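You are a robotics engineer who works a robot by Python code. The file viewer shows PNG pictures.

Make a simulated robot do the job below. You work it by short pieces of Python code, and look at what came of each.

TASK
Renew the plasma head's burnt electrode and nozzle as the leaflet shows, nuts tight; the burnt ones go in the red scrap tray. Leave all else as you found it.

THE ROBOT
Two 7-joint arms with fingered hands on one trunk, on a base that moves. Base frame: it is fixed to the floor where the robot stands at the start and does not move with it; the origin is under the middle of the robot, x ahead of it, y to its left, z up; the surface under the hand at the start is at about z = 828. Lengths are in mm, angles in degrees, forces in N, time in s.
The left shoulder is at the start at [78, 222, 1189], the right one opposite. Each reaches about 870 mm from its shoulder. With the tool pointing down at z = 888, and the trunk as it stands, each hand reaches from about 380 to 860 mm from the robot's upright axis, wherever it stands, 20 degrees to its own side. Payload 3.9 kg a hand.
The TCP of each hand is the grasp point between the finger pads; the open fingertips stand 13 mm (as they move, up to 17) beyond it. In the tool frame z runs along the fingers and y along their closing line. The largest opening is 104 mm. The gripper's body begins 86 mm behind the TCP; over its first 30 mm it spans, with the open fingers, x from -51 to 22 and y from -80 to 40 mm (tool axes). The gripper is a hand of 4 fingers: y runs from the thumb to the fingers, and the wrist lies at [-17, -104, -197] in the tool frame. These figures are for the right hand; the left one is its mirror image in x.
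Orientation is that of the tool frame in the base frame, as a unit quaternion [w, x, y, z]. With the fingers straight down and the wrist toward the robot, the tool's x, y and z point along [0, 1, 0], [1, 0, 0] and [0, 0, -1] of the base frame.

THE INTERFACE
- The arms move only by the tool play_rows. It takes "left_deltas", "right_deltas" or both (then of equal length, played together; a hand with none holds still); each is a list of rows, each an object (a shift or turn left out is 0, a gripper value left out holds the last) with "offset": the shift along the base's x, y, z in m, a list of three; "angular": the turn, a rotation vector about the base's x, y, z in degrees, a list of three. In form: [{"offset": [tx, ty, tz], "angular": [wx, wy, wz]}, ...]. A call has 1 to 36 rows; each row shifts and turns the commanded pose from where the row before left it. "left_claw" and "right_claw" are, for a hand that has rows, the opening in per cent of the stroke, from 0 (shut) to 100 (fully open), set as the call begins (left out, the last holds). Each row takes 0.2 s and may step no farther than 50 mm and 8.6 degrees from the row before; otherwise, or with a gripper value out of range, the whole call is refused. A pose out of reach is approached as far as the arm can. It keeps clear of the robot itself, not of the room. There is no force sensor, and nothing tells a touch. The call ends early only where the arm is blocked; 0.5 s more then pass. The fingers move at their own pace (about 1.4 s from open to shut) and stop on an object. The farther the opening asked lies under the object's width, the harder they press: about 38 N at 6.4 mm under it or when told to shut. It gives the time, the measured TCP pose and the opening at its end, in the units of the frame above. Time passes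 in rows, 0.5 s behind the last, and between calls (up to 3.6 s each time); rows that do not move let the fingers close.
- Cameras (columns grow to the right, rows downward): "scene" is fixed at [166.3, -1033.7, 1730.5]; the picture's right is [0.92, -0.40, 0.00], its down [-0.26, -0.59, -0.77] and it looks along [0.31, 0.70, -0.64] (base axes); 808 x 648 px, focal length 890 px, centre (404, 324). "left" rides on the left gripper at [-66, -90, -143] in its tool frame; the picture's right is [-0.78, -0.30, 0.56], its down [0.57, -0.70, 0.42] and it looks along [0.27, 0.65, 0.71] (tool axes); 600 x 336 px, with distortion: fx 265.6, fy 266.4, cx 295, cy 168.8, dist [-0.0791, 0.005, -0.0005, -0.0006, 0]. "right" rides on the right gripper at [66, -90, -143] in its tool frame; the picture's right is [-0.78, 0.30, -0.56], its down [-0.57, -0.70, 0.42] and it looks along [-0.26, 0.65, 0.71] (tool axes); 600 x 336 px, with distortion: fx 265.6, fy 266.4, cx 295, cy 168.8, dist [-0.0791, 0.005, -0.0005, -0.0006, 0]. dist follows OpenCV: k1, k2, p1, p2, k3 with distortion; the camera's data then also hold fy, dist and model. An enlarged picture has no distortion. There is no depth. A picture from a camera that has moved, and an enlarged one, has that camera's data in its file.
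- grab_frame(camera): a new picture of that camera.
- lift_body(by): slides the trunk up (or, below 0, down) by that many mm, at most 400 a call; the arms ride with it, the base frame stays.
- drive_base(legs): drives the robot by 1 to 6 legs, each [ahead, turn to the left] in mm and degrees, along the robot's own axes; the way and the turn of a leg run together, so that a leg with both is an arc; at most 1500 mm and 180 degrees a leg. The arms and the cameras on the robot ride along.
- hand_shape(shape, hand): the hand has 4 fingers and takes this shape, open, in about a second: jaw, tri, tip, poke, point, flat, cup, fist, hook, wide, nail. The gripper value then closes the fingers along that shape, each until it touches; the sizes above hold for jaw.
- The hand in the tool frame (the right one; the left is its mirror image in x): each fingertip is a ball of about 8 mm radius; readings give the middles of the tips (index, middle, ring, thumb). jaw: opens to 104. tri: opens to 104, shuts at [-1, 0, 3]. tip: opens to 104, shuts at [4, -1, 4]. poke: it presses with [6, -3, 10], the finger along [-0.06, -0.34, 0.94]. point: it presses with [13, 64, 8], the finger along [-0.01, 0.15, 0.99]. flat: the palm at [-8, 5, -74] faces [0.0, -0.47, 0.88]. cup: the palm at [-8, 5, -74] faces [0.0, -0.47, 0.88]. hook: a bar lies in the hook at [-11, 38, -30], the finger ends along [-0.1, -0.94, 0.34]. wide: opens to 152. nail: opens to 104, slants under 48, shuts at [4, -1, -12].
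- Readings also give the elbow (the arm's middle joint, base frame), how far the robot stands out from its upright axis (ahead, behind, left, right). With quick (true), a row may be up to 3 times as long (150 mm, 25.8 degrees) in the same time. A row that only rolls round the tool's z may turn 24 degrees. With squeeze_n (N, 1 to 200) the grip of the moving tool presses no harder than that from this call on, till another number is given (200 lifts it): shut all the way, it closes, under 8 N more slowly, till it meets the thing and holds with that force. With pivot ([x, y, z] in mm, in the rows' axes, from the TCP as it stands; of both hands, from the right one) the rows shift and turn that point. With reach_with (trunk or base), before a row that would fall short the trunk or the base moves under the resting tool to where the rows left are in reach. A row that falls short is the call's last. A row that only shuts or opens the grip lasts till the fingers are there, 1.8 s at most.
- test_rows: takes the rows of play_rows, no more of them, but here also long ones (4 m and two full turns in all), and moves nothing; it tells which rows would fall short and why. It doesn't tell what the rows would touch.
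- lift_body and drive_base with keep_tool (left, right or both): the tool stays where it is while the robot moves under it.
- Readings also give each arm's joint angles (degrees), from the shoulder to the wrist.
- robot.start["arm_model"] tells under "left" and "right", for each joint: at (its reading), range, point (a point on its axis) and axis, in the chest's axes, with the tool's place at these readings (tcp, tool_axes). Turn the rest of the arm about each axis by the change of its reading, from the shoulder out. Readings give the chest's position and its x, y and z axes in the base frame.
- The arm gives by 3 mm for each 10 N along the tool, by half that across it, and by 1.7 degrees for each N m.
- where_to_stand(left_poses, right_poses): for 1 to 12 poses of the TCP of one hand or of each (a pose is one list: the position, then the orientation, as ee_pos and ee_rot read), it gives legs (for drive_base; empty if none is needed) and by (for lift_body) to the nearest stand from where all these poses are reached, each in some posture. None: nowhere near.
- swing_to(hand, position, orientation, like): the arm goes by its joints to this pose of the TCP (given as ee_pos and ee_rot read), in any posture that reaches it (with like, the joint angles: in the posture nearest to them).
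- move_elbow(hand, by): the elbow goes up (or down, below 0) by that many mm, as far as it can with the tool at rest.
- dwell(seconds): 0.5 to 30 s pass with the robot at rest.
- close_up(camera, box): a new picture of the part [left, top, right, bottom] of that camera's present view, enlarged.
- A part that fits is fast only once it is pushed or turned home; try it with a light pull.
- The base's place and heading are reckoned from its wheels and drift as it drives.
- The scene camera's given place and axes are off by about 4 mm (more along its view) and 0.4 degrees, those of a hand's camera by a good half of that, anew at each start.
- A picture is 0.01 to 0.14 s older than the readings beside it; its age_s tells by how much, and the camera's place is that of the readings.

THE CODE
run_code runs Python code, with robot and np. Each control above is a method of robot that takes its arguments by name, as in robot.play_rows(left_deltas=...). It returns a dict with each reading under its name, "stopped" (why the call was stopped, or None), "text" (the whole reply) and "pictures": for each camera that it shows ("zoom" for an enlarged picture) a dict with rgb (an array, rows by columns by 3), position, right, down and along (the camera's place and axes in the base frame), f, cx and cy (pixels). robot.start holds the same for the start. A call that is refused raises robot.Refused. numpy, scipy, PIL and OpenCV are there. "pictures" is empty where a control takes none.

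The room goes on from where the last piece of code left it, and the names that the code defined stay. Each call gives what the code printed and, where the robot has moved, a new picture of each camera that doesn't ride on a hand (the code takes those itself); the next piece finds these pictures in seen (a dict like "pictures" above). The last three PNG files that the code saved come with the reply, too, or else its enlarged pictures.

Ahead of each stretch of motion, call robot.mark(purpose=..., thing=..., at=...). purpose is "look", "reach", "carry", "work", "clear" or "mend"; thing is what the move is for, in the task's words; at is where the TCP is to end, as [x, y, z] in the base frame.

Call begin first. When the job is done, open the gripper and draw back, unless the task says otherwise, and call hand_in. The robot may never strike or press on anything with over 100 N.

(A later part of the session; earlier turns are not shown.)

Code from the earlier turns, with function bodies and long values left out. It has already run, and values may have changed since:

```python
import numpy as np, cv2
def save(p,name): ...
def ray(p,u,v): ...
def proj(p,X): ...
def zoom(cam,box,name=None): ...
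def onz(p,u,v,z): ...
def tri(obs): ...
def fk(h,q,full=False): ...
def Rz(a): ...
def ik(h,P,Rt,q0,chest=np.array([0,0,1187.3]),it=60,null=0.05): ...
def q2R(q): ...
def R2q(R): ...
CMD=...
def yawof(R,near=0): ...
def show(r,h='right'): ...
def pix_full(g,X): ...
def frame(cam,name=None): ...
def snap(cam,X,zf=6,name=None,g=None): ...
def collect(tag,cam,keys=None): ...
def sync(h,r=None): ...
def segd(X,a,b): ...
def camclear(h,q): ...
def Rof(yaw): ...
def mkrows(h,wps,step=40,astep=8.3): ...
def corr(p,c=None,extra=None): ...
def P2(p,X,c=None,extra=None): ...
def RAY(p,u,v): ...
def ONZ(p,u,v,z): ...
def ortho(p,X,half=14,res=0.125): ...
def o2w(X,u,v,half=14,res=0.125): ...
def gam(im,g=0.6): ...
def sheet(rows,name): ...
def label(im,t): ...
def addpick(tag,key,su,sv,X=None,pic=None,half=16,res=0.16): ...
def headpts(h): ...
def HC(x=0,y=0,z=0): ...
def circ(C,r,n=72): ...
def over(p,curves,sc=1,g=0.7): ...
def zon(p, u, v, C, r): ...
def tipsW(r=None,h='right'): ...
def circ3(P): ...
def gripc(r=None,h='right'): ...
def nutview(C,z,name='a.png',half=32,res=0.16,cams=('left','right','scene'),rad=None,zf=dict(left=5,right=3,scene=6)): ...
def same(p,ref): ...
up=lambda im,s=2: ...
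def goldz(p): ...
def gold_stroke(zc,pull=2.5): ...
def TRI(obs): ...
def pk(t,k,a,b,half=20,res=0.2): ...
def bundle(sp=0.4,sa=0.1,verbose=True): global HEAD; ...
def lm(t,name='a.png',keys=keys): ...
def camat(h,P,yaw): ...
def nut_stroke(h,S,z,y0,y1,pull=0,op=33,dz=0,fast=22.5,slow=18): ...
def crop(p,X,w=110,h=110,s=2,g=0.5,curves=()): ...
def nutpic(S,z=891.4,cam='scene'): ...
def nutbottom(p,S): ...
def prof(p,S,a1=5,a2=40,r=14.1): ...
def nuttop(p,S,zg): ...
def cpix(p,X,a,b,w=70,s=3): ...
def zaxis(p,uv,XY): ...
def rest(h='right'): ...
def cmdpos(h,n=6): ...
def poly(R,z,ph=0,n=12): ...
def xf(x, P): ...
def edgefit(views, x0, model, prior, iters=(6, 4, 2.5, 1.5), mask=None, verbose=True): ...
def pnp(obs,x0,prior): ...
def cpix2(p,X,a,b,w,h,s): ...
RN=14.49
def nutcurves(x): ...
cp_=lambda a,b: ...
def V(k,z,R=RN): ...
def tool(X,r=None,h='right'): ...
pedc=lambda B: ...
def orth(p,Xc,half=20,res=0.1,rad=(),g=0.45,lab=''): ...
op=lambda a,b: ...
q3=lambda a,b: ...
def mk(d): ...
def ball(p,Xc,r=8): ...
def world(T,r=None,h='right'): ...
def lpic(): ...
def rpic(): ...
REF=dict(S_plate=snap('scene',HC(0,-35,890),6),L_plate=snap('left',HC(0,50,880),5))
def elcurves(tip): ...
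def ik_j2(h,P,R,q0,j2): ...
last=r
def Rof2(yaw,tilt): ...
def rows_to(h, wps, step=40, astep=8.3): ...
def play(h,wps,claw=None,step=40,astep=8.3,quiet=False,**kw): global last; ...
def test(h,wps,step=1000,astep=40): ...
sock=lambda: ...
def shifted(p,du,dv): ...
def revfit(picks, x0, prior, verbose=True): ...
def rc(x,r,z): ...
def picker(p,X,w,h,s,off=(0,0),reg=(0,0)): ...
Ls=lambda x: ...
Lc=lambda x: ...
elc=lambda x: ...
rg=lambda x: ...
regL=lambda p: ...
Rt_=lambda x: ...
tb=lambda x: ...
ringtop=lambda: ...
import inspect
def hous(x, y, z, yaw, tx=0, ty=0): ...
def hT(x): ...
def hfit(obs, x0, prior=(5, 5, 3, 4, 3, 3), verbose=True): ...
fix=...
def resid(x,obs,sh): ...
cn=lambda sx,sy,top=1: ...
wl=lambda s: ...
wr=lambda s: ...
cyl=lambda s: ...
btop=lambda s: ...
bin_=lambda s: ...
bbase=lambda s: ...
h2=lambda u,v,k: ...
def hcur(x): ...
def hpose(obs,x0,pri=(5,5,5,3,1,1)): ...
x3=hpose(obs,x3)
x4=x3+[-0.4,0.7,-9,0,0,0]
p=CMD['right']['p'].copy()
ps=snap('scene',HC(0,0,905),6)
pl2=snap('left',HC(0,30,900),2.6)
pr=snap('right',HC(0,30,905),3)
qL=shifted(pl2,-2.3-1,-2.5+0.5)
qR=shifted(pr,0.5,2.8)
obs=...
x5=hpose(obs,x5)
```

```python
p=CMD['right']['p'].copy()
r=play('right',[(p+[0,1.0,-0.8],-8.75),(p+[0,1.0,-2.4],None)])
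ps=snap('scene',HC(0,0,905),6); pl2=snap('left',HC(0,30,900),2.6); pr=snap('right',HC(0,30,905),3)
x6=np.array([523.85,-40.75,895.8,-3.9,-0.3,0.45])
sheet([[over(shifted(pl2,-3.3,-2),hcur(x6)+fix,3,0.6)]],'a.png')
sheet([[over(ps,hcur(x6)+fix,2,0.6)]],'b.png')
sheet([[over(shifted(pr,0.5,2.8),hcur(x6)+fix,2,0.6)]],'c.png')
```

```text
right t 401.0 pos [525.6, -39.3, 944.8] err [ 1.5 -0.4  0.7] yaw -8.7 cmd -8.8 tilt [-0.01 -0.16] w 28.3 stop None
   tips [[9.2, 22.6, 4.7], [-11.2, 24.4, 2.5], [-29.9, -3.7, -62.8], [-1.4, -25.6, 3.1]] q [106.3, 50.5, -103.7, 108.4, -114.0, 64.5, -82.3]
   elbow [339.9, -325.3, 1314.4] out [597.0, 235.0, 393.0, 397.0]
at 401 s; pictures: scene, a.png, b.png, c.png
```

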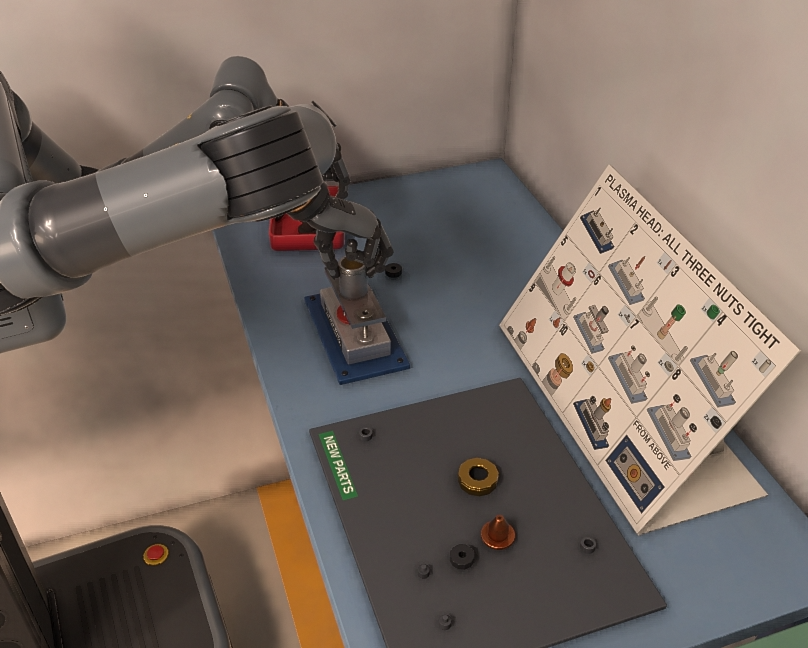

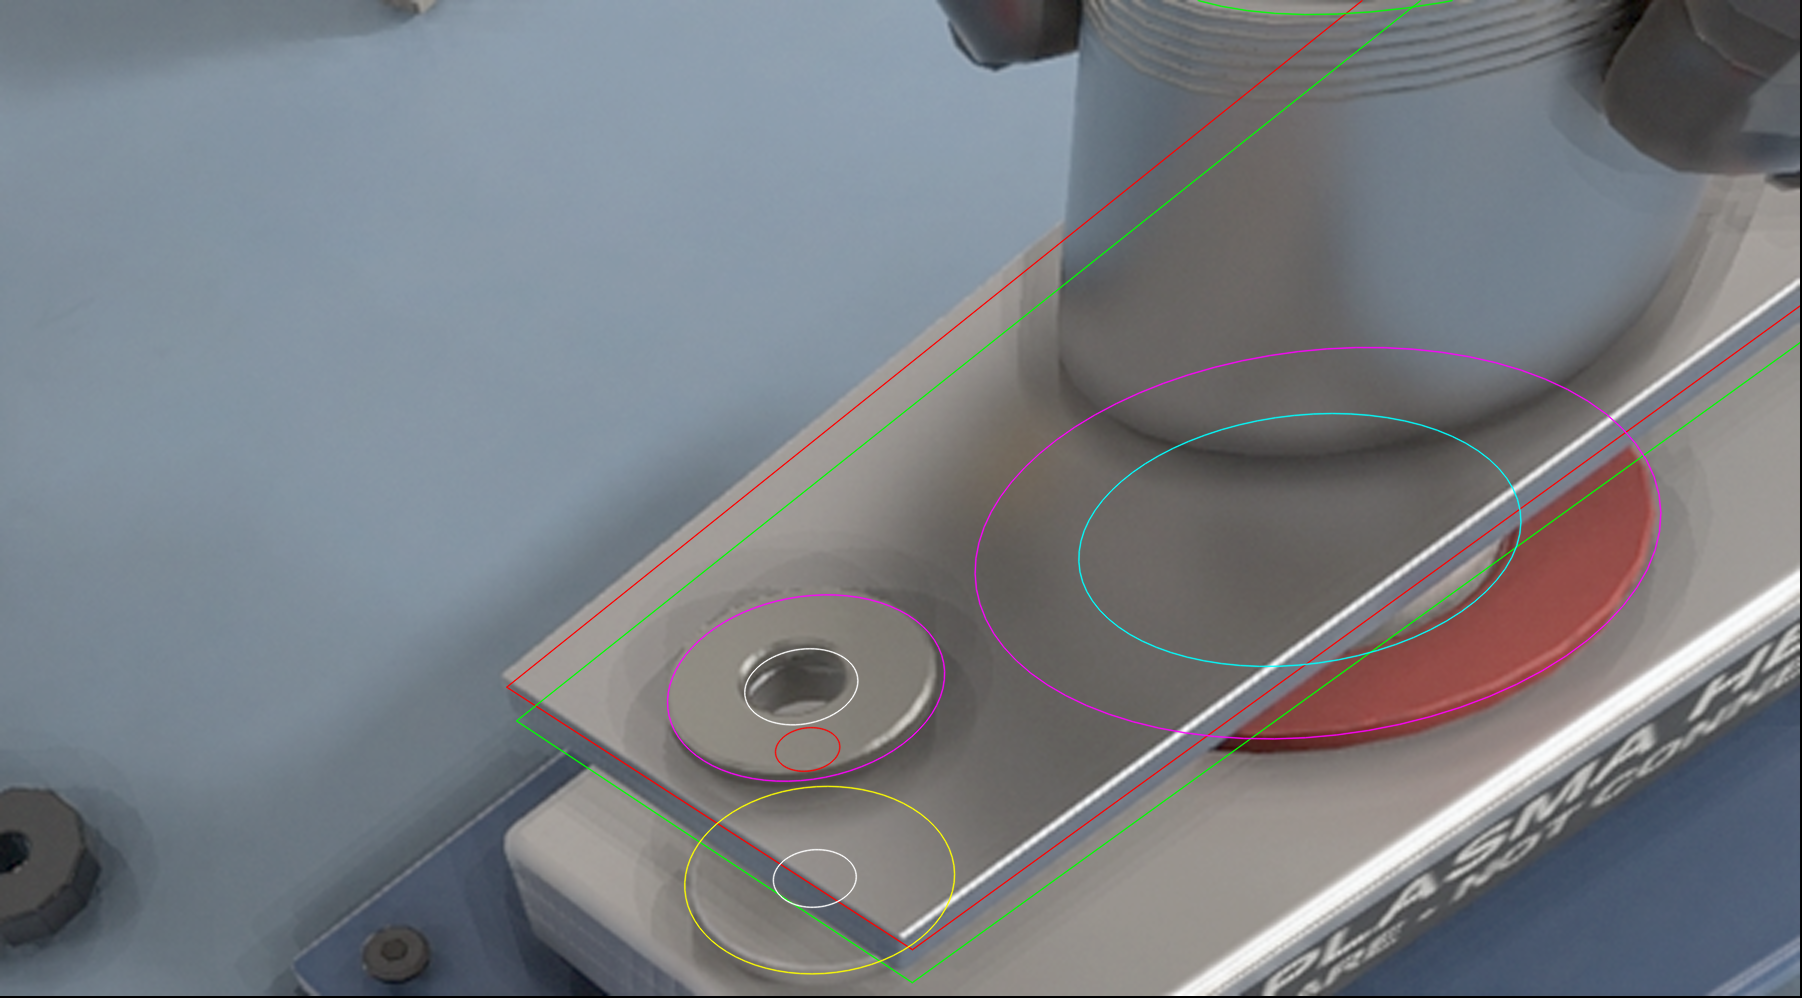

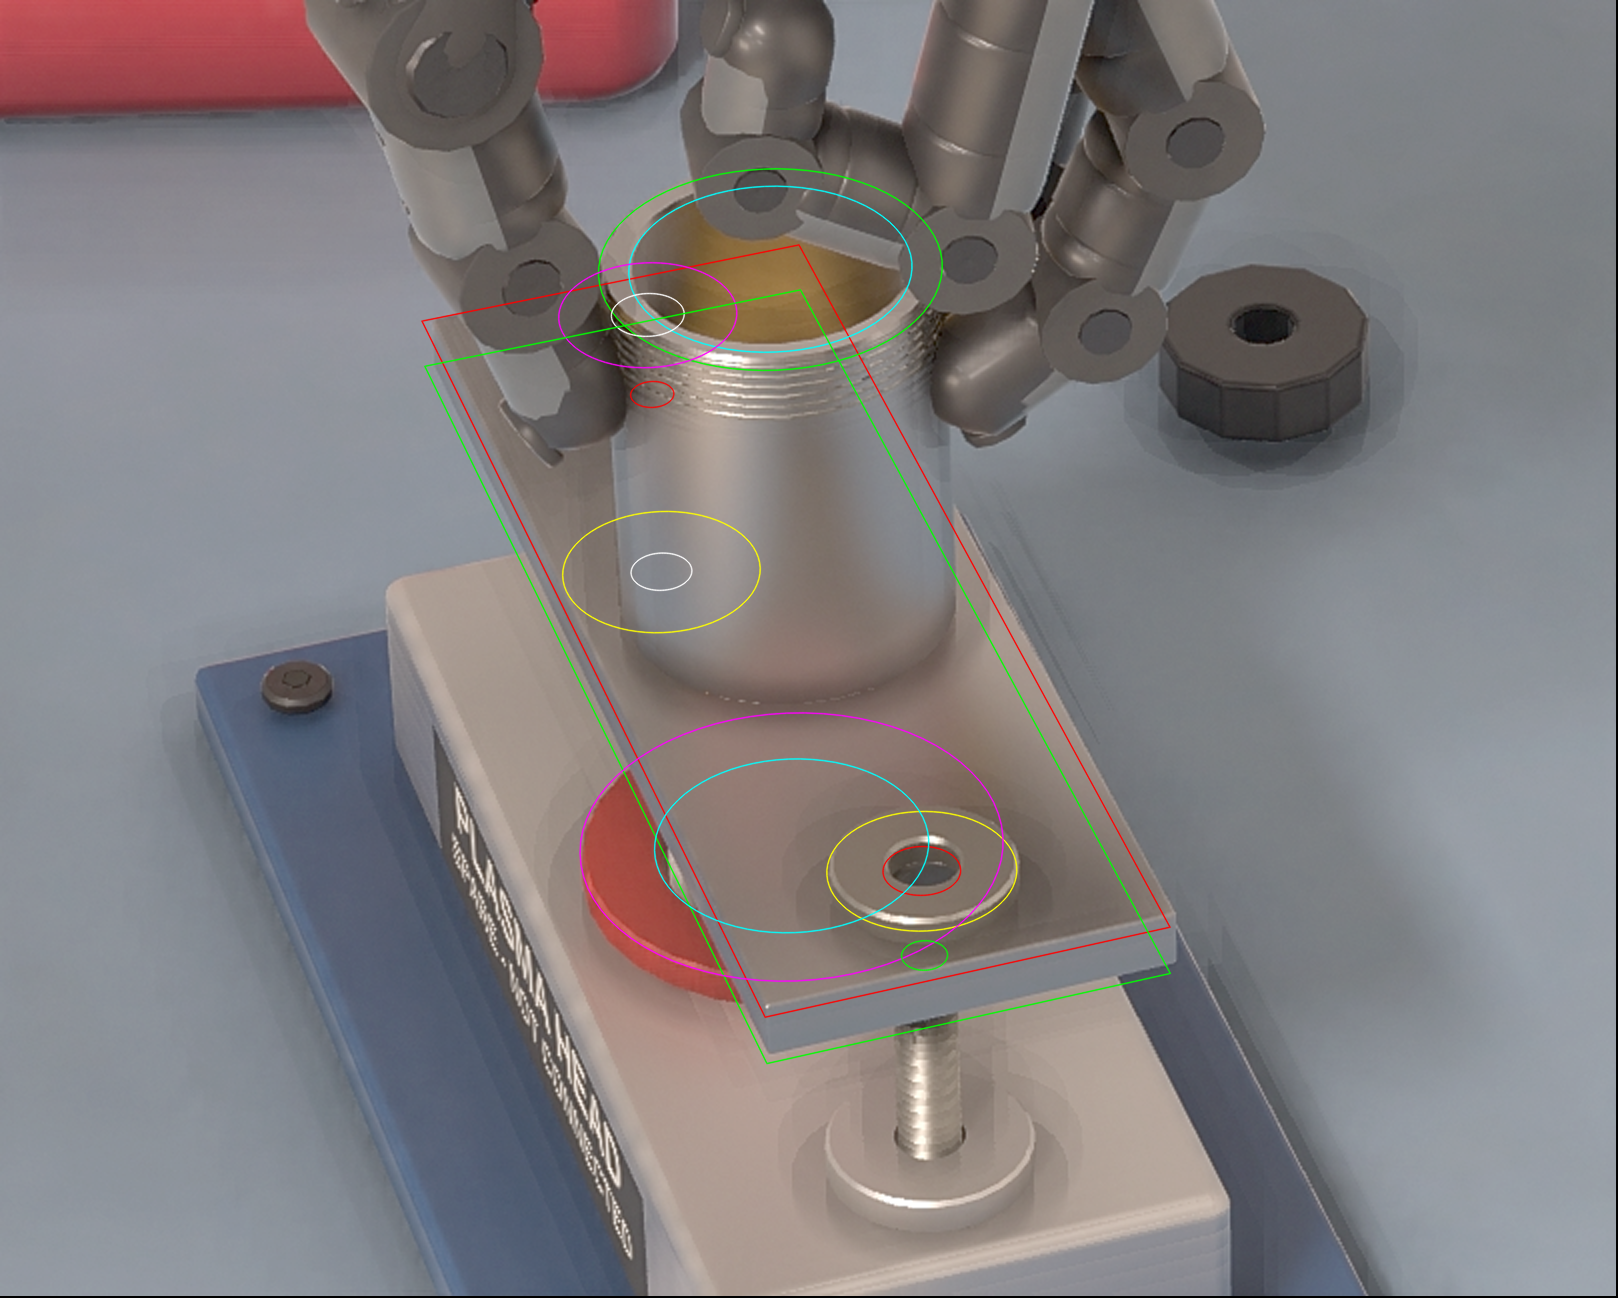

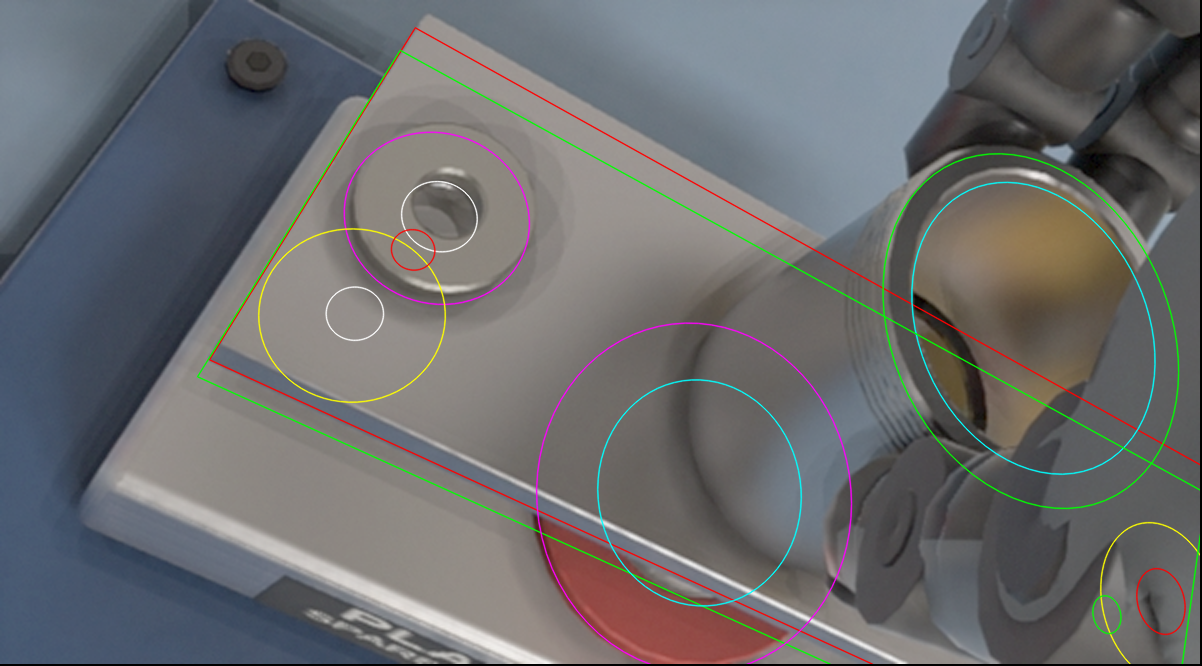

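```python
p=CMD['right']['p'].copy()
r=play('right',[(p+[-0.4,-0.2,-5],None,1.7),(p+[-0.4,-0.2,-17],None,2)])
ps=snap('scene',HC(0,0,900),6); pl2=snap('left',HC(0,30,895),2.6); pr=snap('right',HC(0,30,895),3)
x7=np.array([523.85,-40.75,879.5,-3.9,-0.3,0.45])
sheet([[over(shifted(pl2,-3.3,-2),hcur(x7)+fix,2,0.6)],[over(ps,[],1.5,0.6)]],'a.png')
```

```text
right t 403.1 pos [525.1, -39.1, 928.7] err [ 1.4 -0.   1.6] yaw -8.6 cmd -8.8 tilt [-0.01 -0.16] w 28.2 stop None
   tips [[9.2, 22.6, 4.7], [-11.2, 24.4, 2.5], [-29.9, -3.7, -62.8], [0.2, -25.1, 2.9]] q [104.7, 49.2, -104.4, 107.9, -116.1, 63.9, -80.8]
   elbow [344.7, -321.2, 1303.2] out [597.0, 235.0, 393.0, 394.0]
at 403 s; pictures: scene, a.png
```

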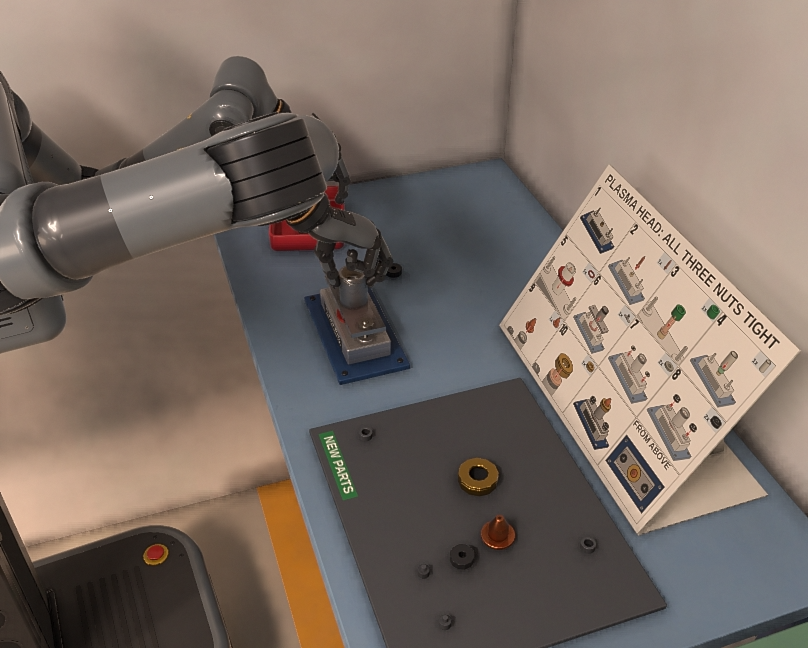

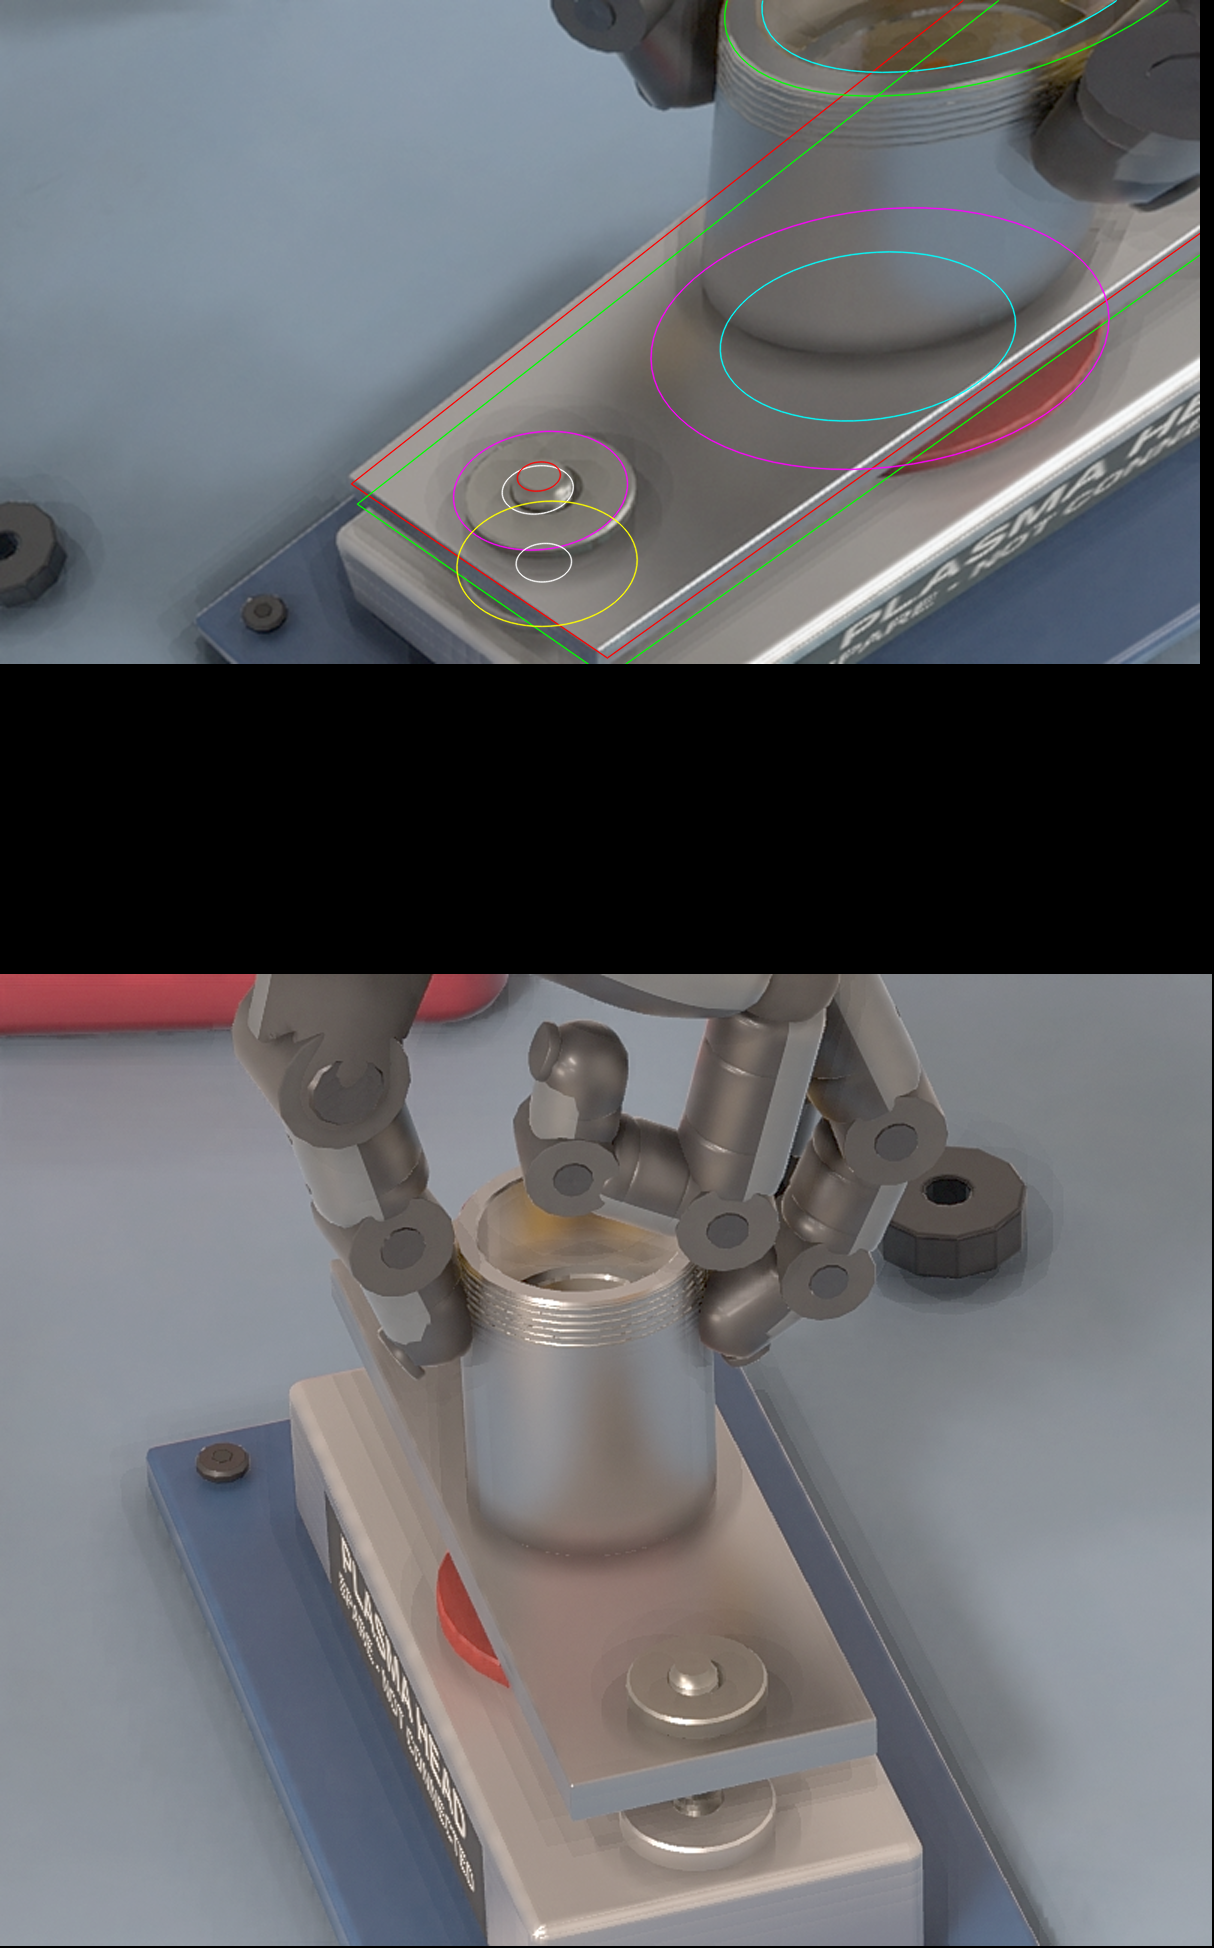

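```python
p=CMD['right']['p'].copy()
r=play('right',[([p[0]-0.6,p[1],916],None,3.8),([p[0]-0.6,p[1],912.2],None,2)])
ps=snap('scene',HC(0,0,890),6); pl2=snap('left',HC(0,30,890),2.6)
x8=np.array([523.85,-40.75,865.5,-3.9,0,0])
sheet([[over(shifted(pl2,-3.3,-2),hcur(x8),1.5,0.6),crop(REF['L_plate'],HC(0,30,890),300,166,1.5,0.6) if False else over(REF['L_plate'],[],1.5,0.6)],[over(ps,hcur(x8),1.1,0.6),over(REF['S_plate'],hcur(x8),1.1,0.6)]],'a.png')
```

```text
right t 404.2 pos [522.8, -38.7, 914.1] err [-0.3  0.4  1.9] yaw -8.7 cmd -8.8 tilt [ 0.06 -0.25] w 28.3 stop None
   tips [[9.2, 22.6, 4.7], [-11.2, 24.4, 2.5], [-29.9, -3.7, -62.8], [0.2, -25.1, 2.9]] q [103.4, 48.0, -104.9, 107.4, -117.8, 63.5, -79.2]
   elbow [347.9, -314.2, 1298.8] out [597.0, 235.0, 393.0, 390.0]
at 404 s; pictures: scene, a.png
```

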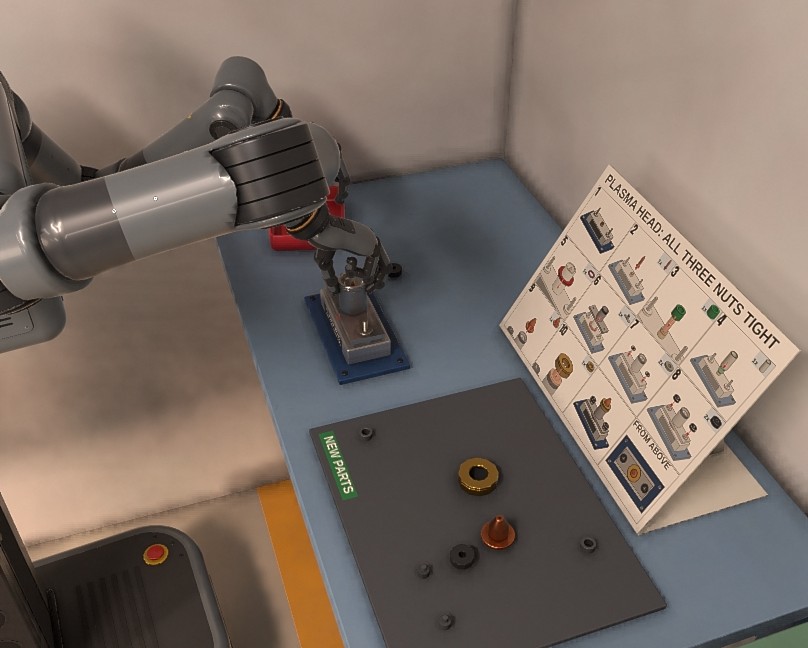

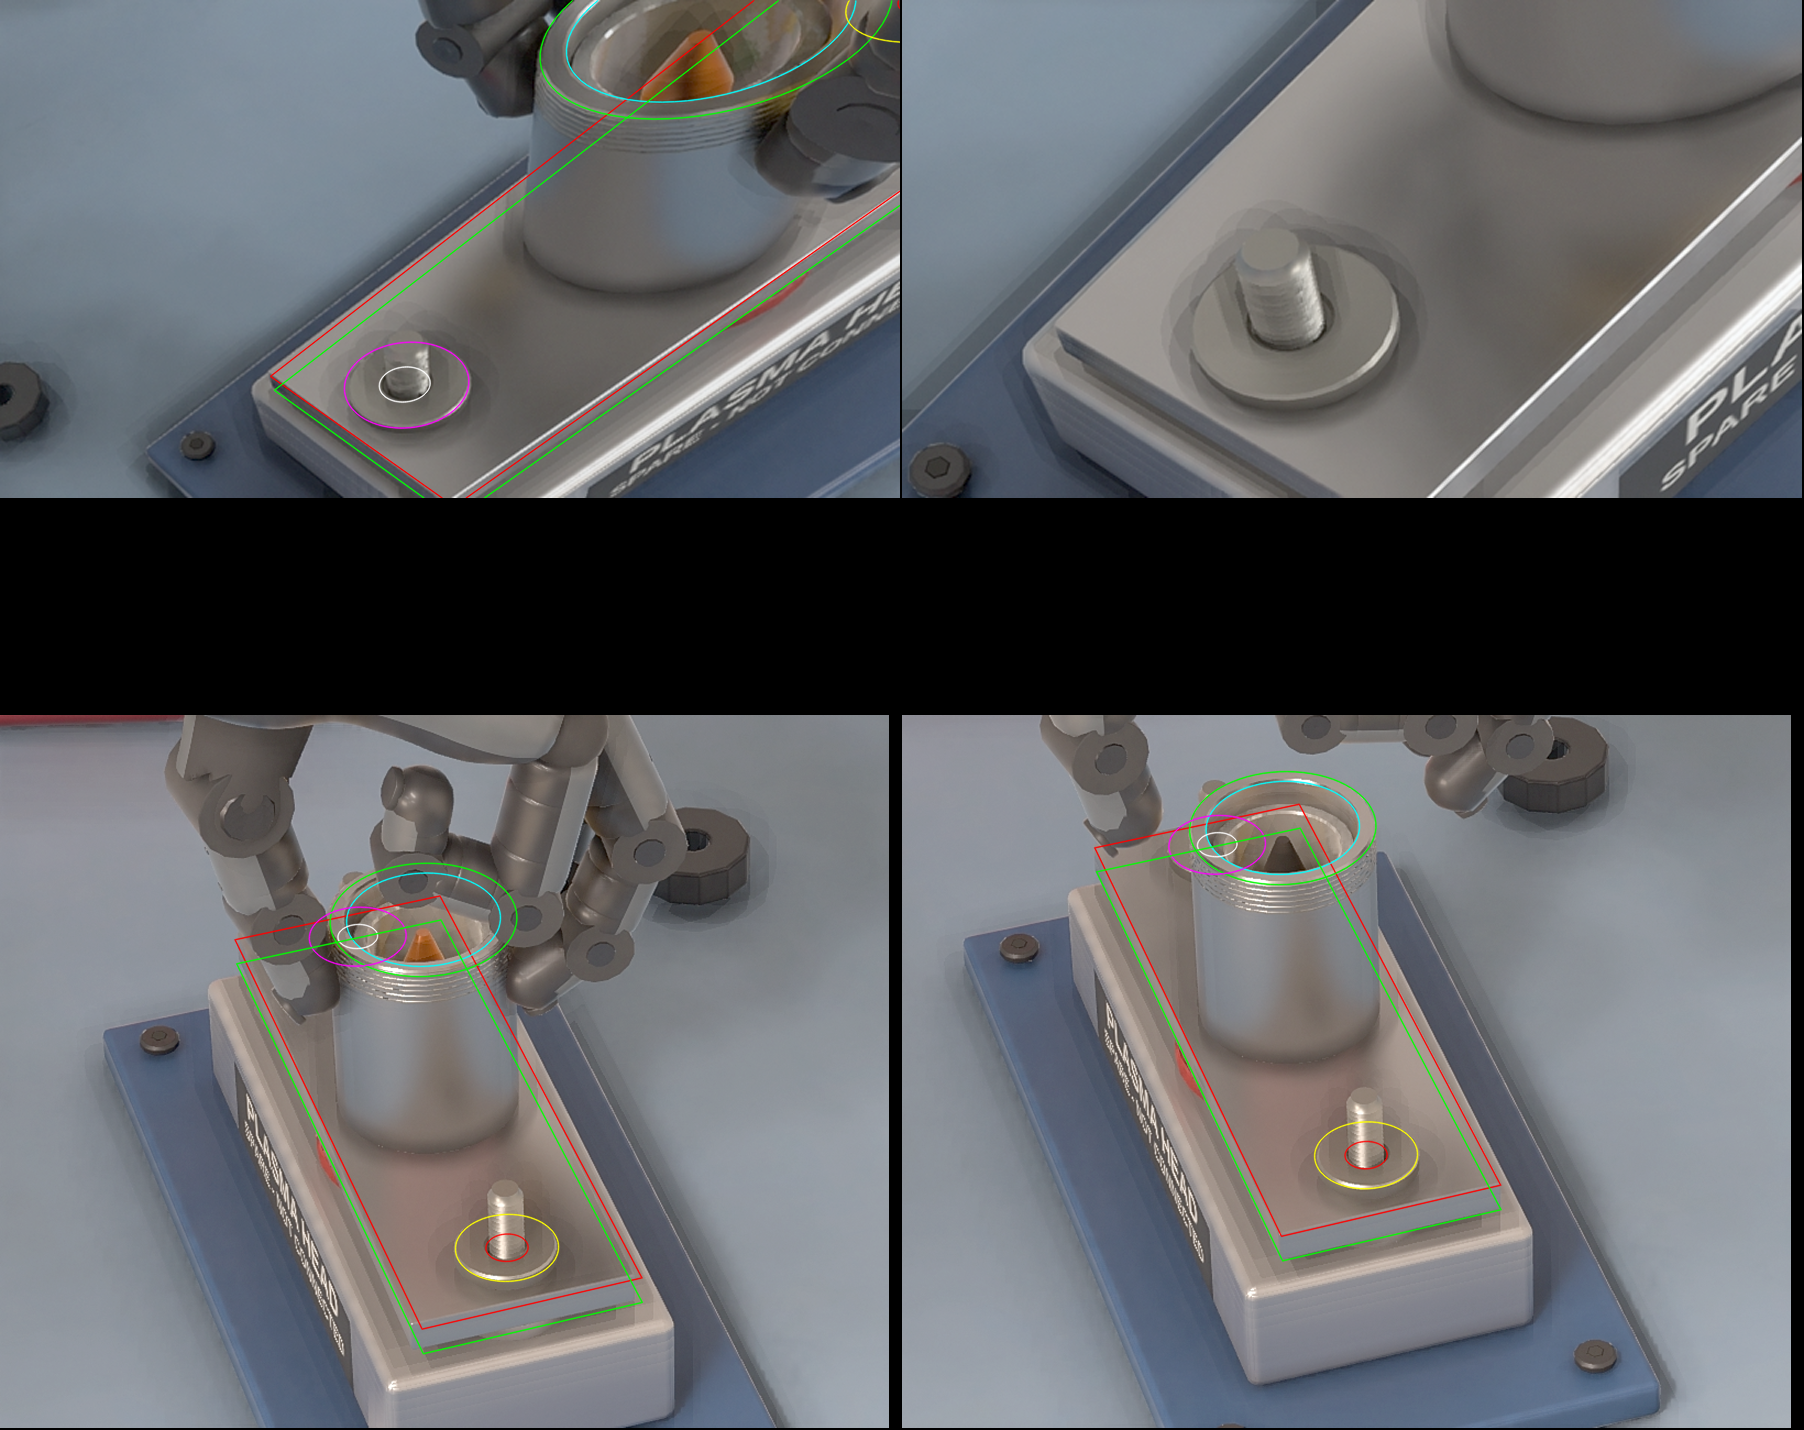

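```python
pn=snap('scene',[500,-485,840],6)
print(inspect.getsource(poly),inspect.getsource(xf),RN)
im=crop(pn,[485.3,-488,838],130,110,4,0.5,[circ([485.3,-488,842],4.5),circ([485.3,-488,842],14.3),circ([485.3,-488,832],14.3)])
sheet([[im]],'a.png')
wp=[(None,None),(None,None),([523.1,-39.1,930],None,18),([523.1,-45,952],None,23),([510,-150,950],-25,45),([488,-440,905],-55,45),([485.3,-488,868],-60,32),([485.3,-488,841],None,14)]
test('right',wp,40,8.3)
```

```text
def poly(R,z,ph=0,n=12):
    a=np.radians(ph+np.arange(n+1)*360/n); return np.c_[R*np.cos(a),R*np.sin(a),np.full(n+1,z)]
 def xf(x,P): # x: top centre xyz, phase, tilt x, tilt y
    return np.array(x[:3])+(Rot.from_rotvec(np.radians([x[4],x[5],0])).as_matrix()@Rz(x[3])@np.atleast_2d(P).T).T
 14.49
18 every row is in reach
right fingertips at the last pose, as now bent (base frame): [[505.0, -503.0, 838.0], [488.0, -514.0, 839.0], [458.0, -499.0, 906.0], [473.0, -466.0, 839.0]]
at 404 s; pictures: scene, a.png
```

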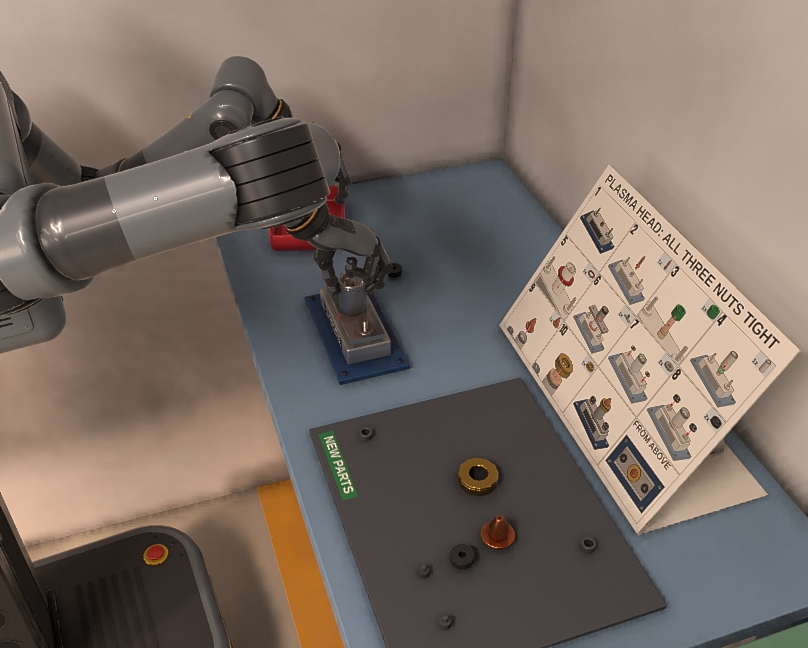

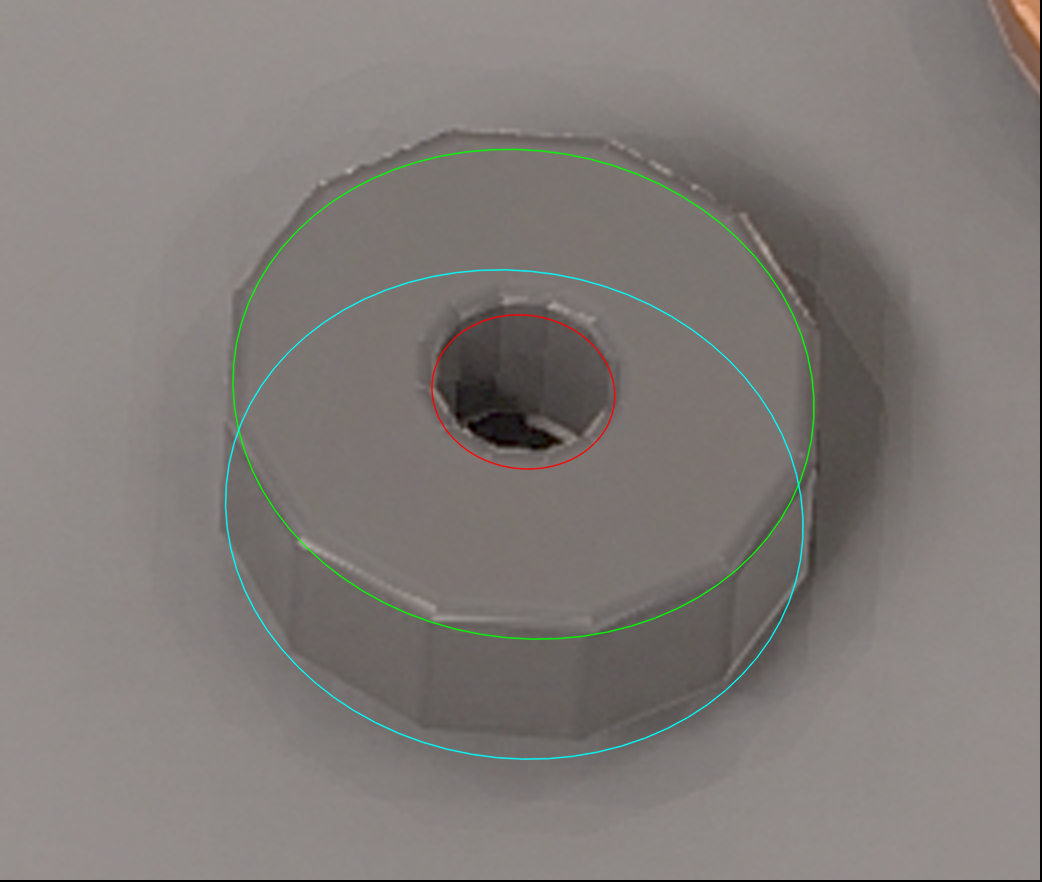

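```python
X0=[485.3,-488,838]
V=np.array([ONZ(pn,*cpix2(pn,X0,u,v,130,110,4),841.6) for u,v in [(435,620),(594,631),(732,570),(297,542),(233,293),(317,186),(451,129),(607,140),(742,213),(817,328)]])
A=np.c_[2*V[:,:2],np.ones(len(V))]; c=np.linalg.lstsq(A,(V[:,:2]**2).sum(1),rcond=None)[0]; NR=c[:2]; print(NR,np.hypot(*(V[:,:2]-NR).T).round(1))
ph_=np.degrees(np.angle(np.exp(12j*np.arctan2(*(V[:,:2]-NR).T[::-1])).mean()))/12; print('vertex phase',ph_)
yw=ph_+15-60
while yw>-48: yw-=30
while yw<-80: yw+=30
print(yw)
robot.mark(purpose='clear',thing='housing',at=[523,-45,952])
r=play('right',[(None,None),(None,None),([523.1,-39.6,930],None,18),([523.1,-41,950],None,23)],claw=56,quiet=True)
robot.mark(purpose='reach',thing='right thumb nut',at=[NR[0],NR[1],841])
r=play('right',[([512,-140,950],-22,42),([488,-440,905],yw+5,45),([NR[0],NR[1],868],yw,32),([NR[0],NR[1],858],None,14)],claw=42)
ps=snap('scene',[NR[0],NR[1],850],6); pr=snap('right',[NR[0],NR[1],842],3)
cv=[circ([*NR,842],4.5),circ([*NR,842],14.3)]
sheet([[over(ps,cv,1,0.6),over(pr,cv,1.5,0.6)]],'a.png'); gripc()
REF['S_h2']=snap('scene',HC(0,0,895),6); REF['L_h2']=snap('left',HC(0,0,895),2)
sheet([[over(REF['S_h2'],hcur(x8),1.2,0.6),over(REF['L_h2'],[],1.5,0.6)]],'b.png')
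```

```text
[ 485.79185346 -487.01889995] [14.9 14.9 14.8 15.  14.9 14.8 14.9 14.9 15.  15. ]
vertex phase -13.14413490093172
-58.14413490093172
right t 409.6 pos [485.1, -484.8, 857.9] err [-0.7  2.2 -0.1] yaw -58.0 cmd -58.1 tilt [-0.36  0.02] w 42.9 stop None
   tips [[9.2, 29.7, 3.8], [-11.5, 28.9, 4.2], [-30.7, -7.5, -54.0], [-0.4, -30.8, 3.2]] q [92.5, 96.4, -121.7, 102.9, -123.3, 53.7, -79.4]
   elbow [168.5, -488.9, 1278.1] out [597.0, 235.0, 393.0, 557.0]
grip centre tool [-0.   0.2] R-8 23.0 world [ 485.1 -484.9] z [853.9 853.7 854.8]
at 410 s; pictures: scene, a.png, b.png
```

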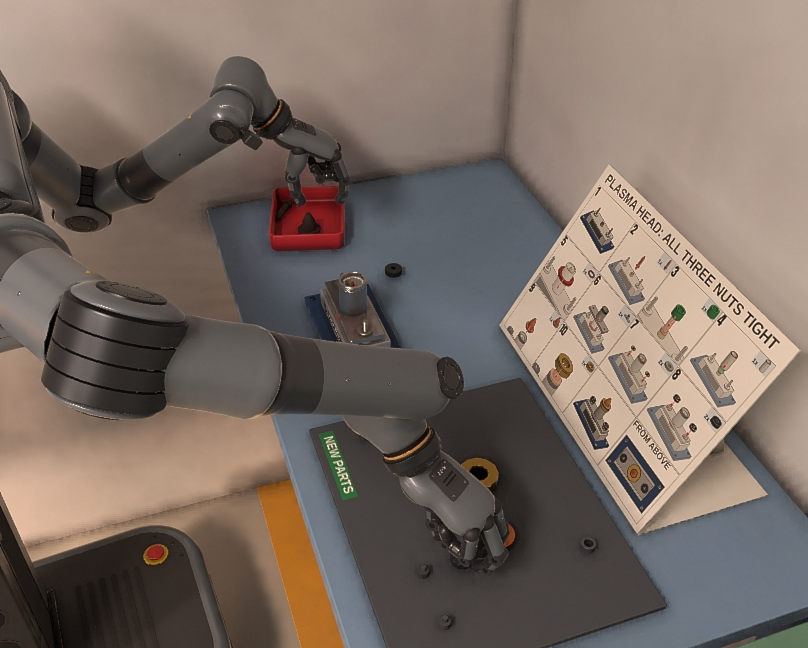

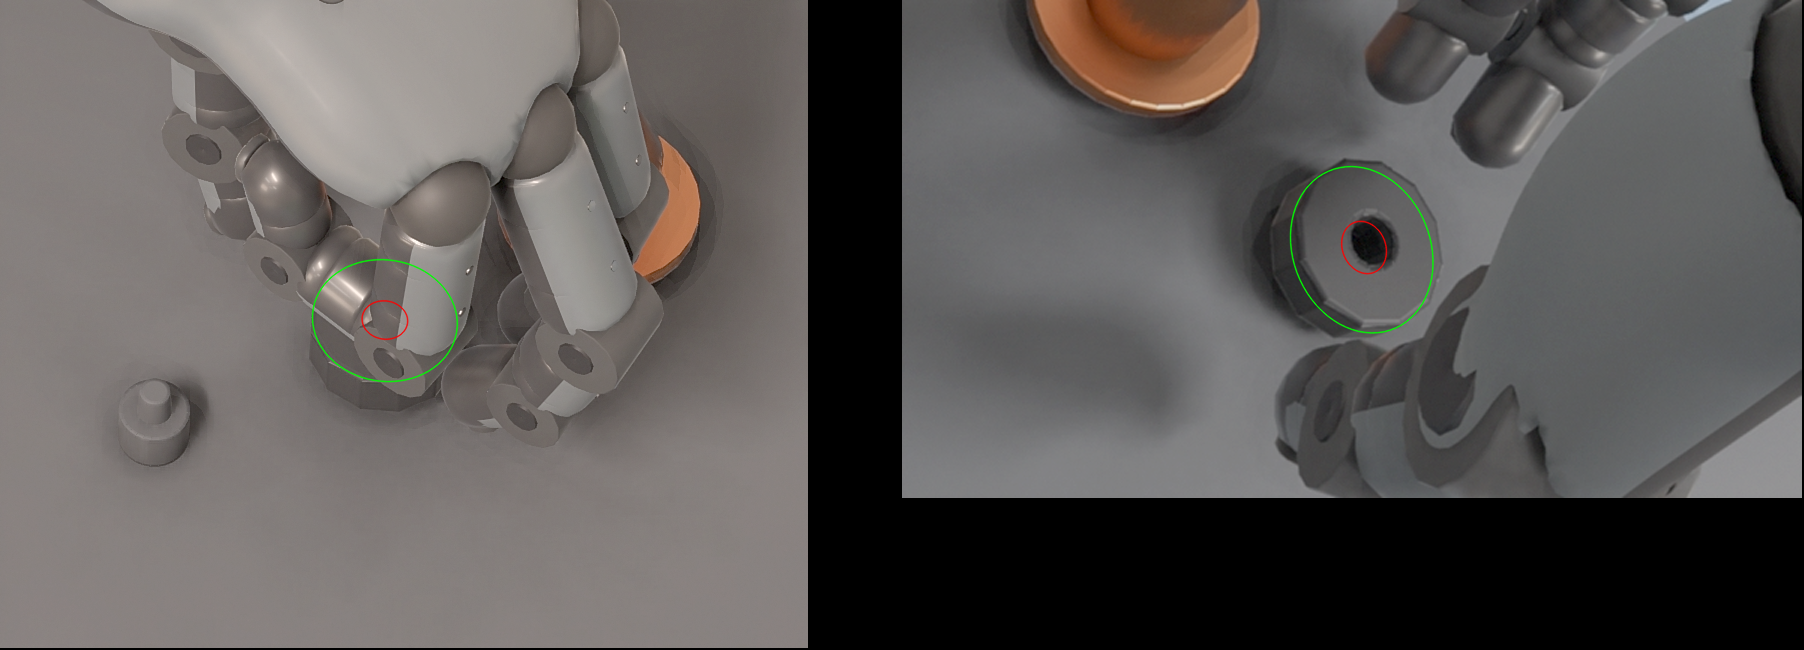

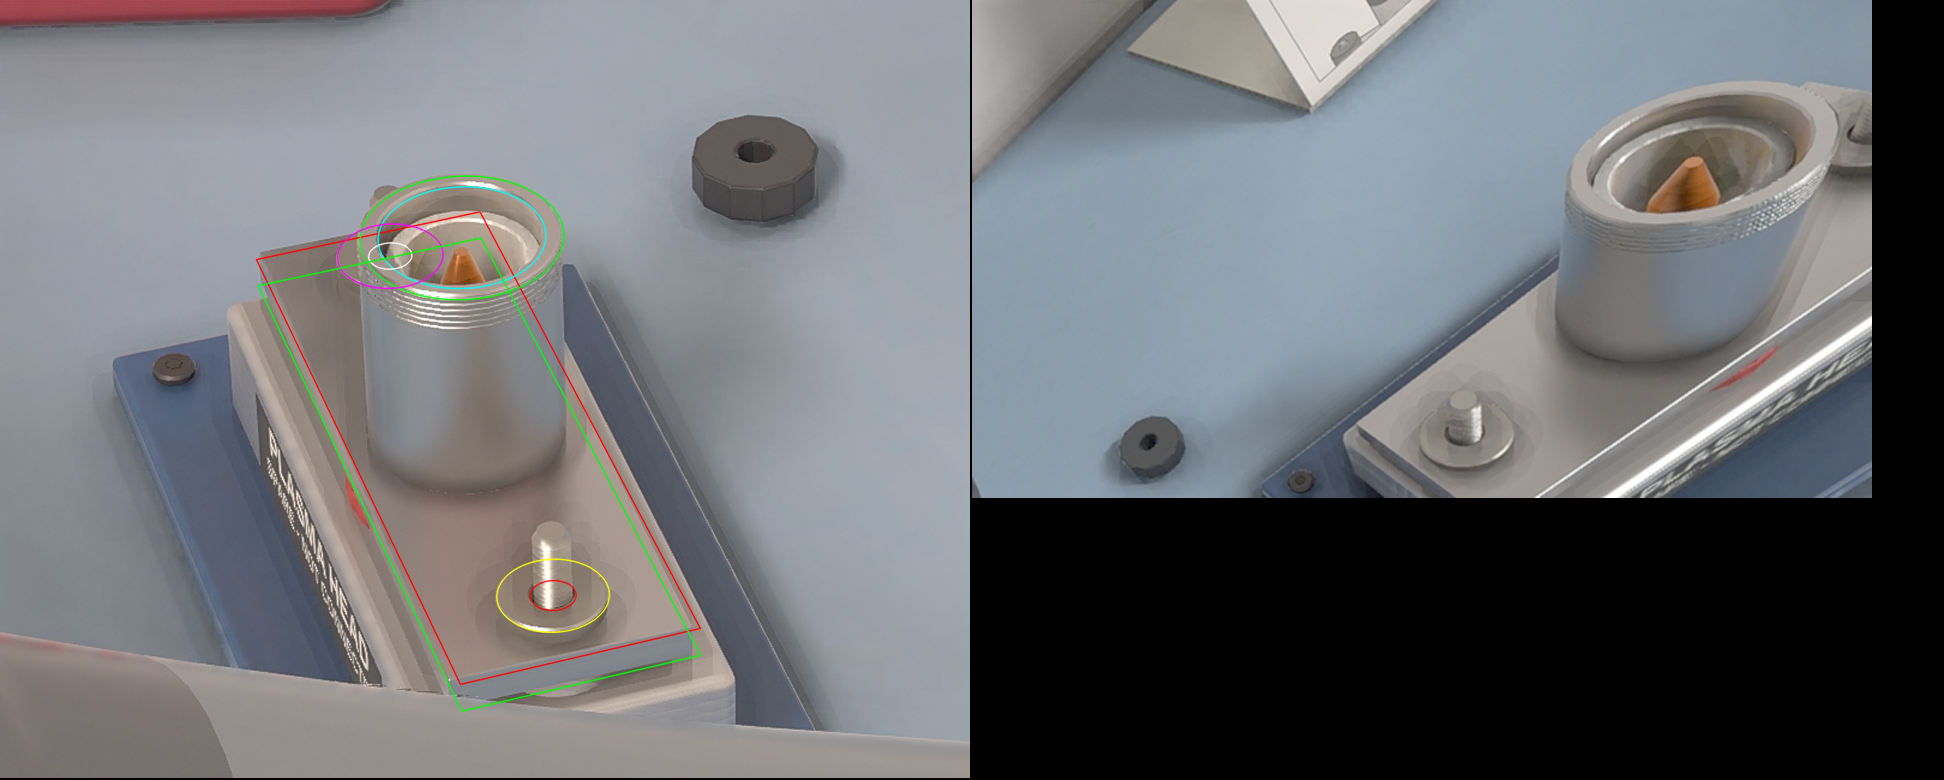

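```python
Xn=ONZ(pr,(1373-902)/1.5,243/1.5,842); print(Xn, tool(Xn))
d=Xn[:2]-np.array(last['right_ee_pos'][:2]); print(d)
p=CMD['right']['p'].copy(); t=p[:2]+0.7*d; print(t)
r=play('right',[([t[0],t[1],848],None,10),([t[0],t[1],841],None,7)],claw=42)
pr=snap('right',[NR[0],NR[1],842],3); gripc()
sheet([[over(pr,[circ(world([-1,0.5,-1]),4.5),circ(world([-1,0.5,-1]),14.5)],2,0.6)]],'a.png')
```

```text
[ 485.59389261 -489.03902176  842.        ] [-1.74782382  3.91197745 15.89543267]
[ 0.49389261 -4.23902176]
[ 486.13757829 -489.98621519]
right t 410.6 pos [487.3, -488.4, 841.6] err [1.2 1.6 0.6] yaw -58.0 cmd -58.1 tilt [-0.33 -0.09] w 42.9 stop None
   tips [[9.2, 29.7, 3.8], [-11.5, 28.9, 4.2], [-30.7, -7.5, -54.0], [-0.4, -30.8, 3.2]] q [90.3, 94.1, -121.8, 101.0, -124.3, 51.8, -77.4]
   elbow [181.3, -487.6, 1274.8] out [597.0, 235.0, 393.0, 555.0]
grip centre tool [-0.   0.2] R-8 23.0 world [ 487.3 -488.5] z [837.7 837.4 838.5]
at 411 s; pictures: scene, a.png
```

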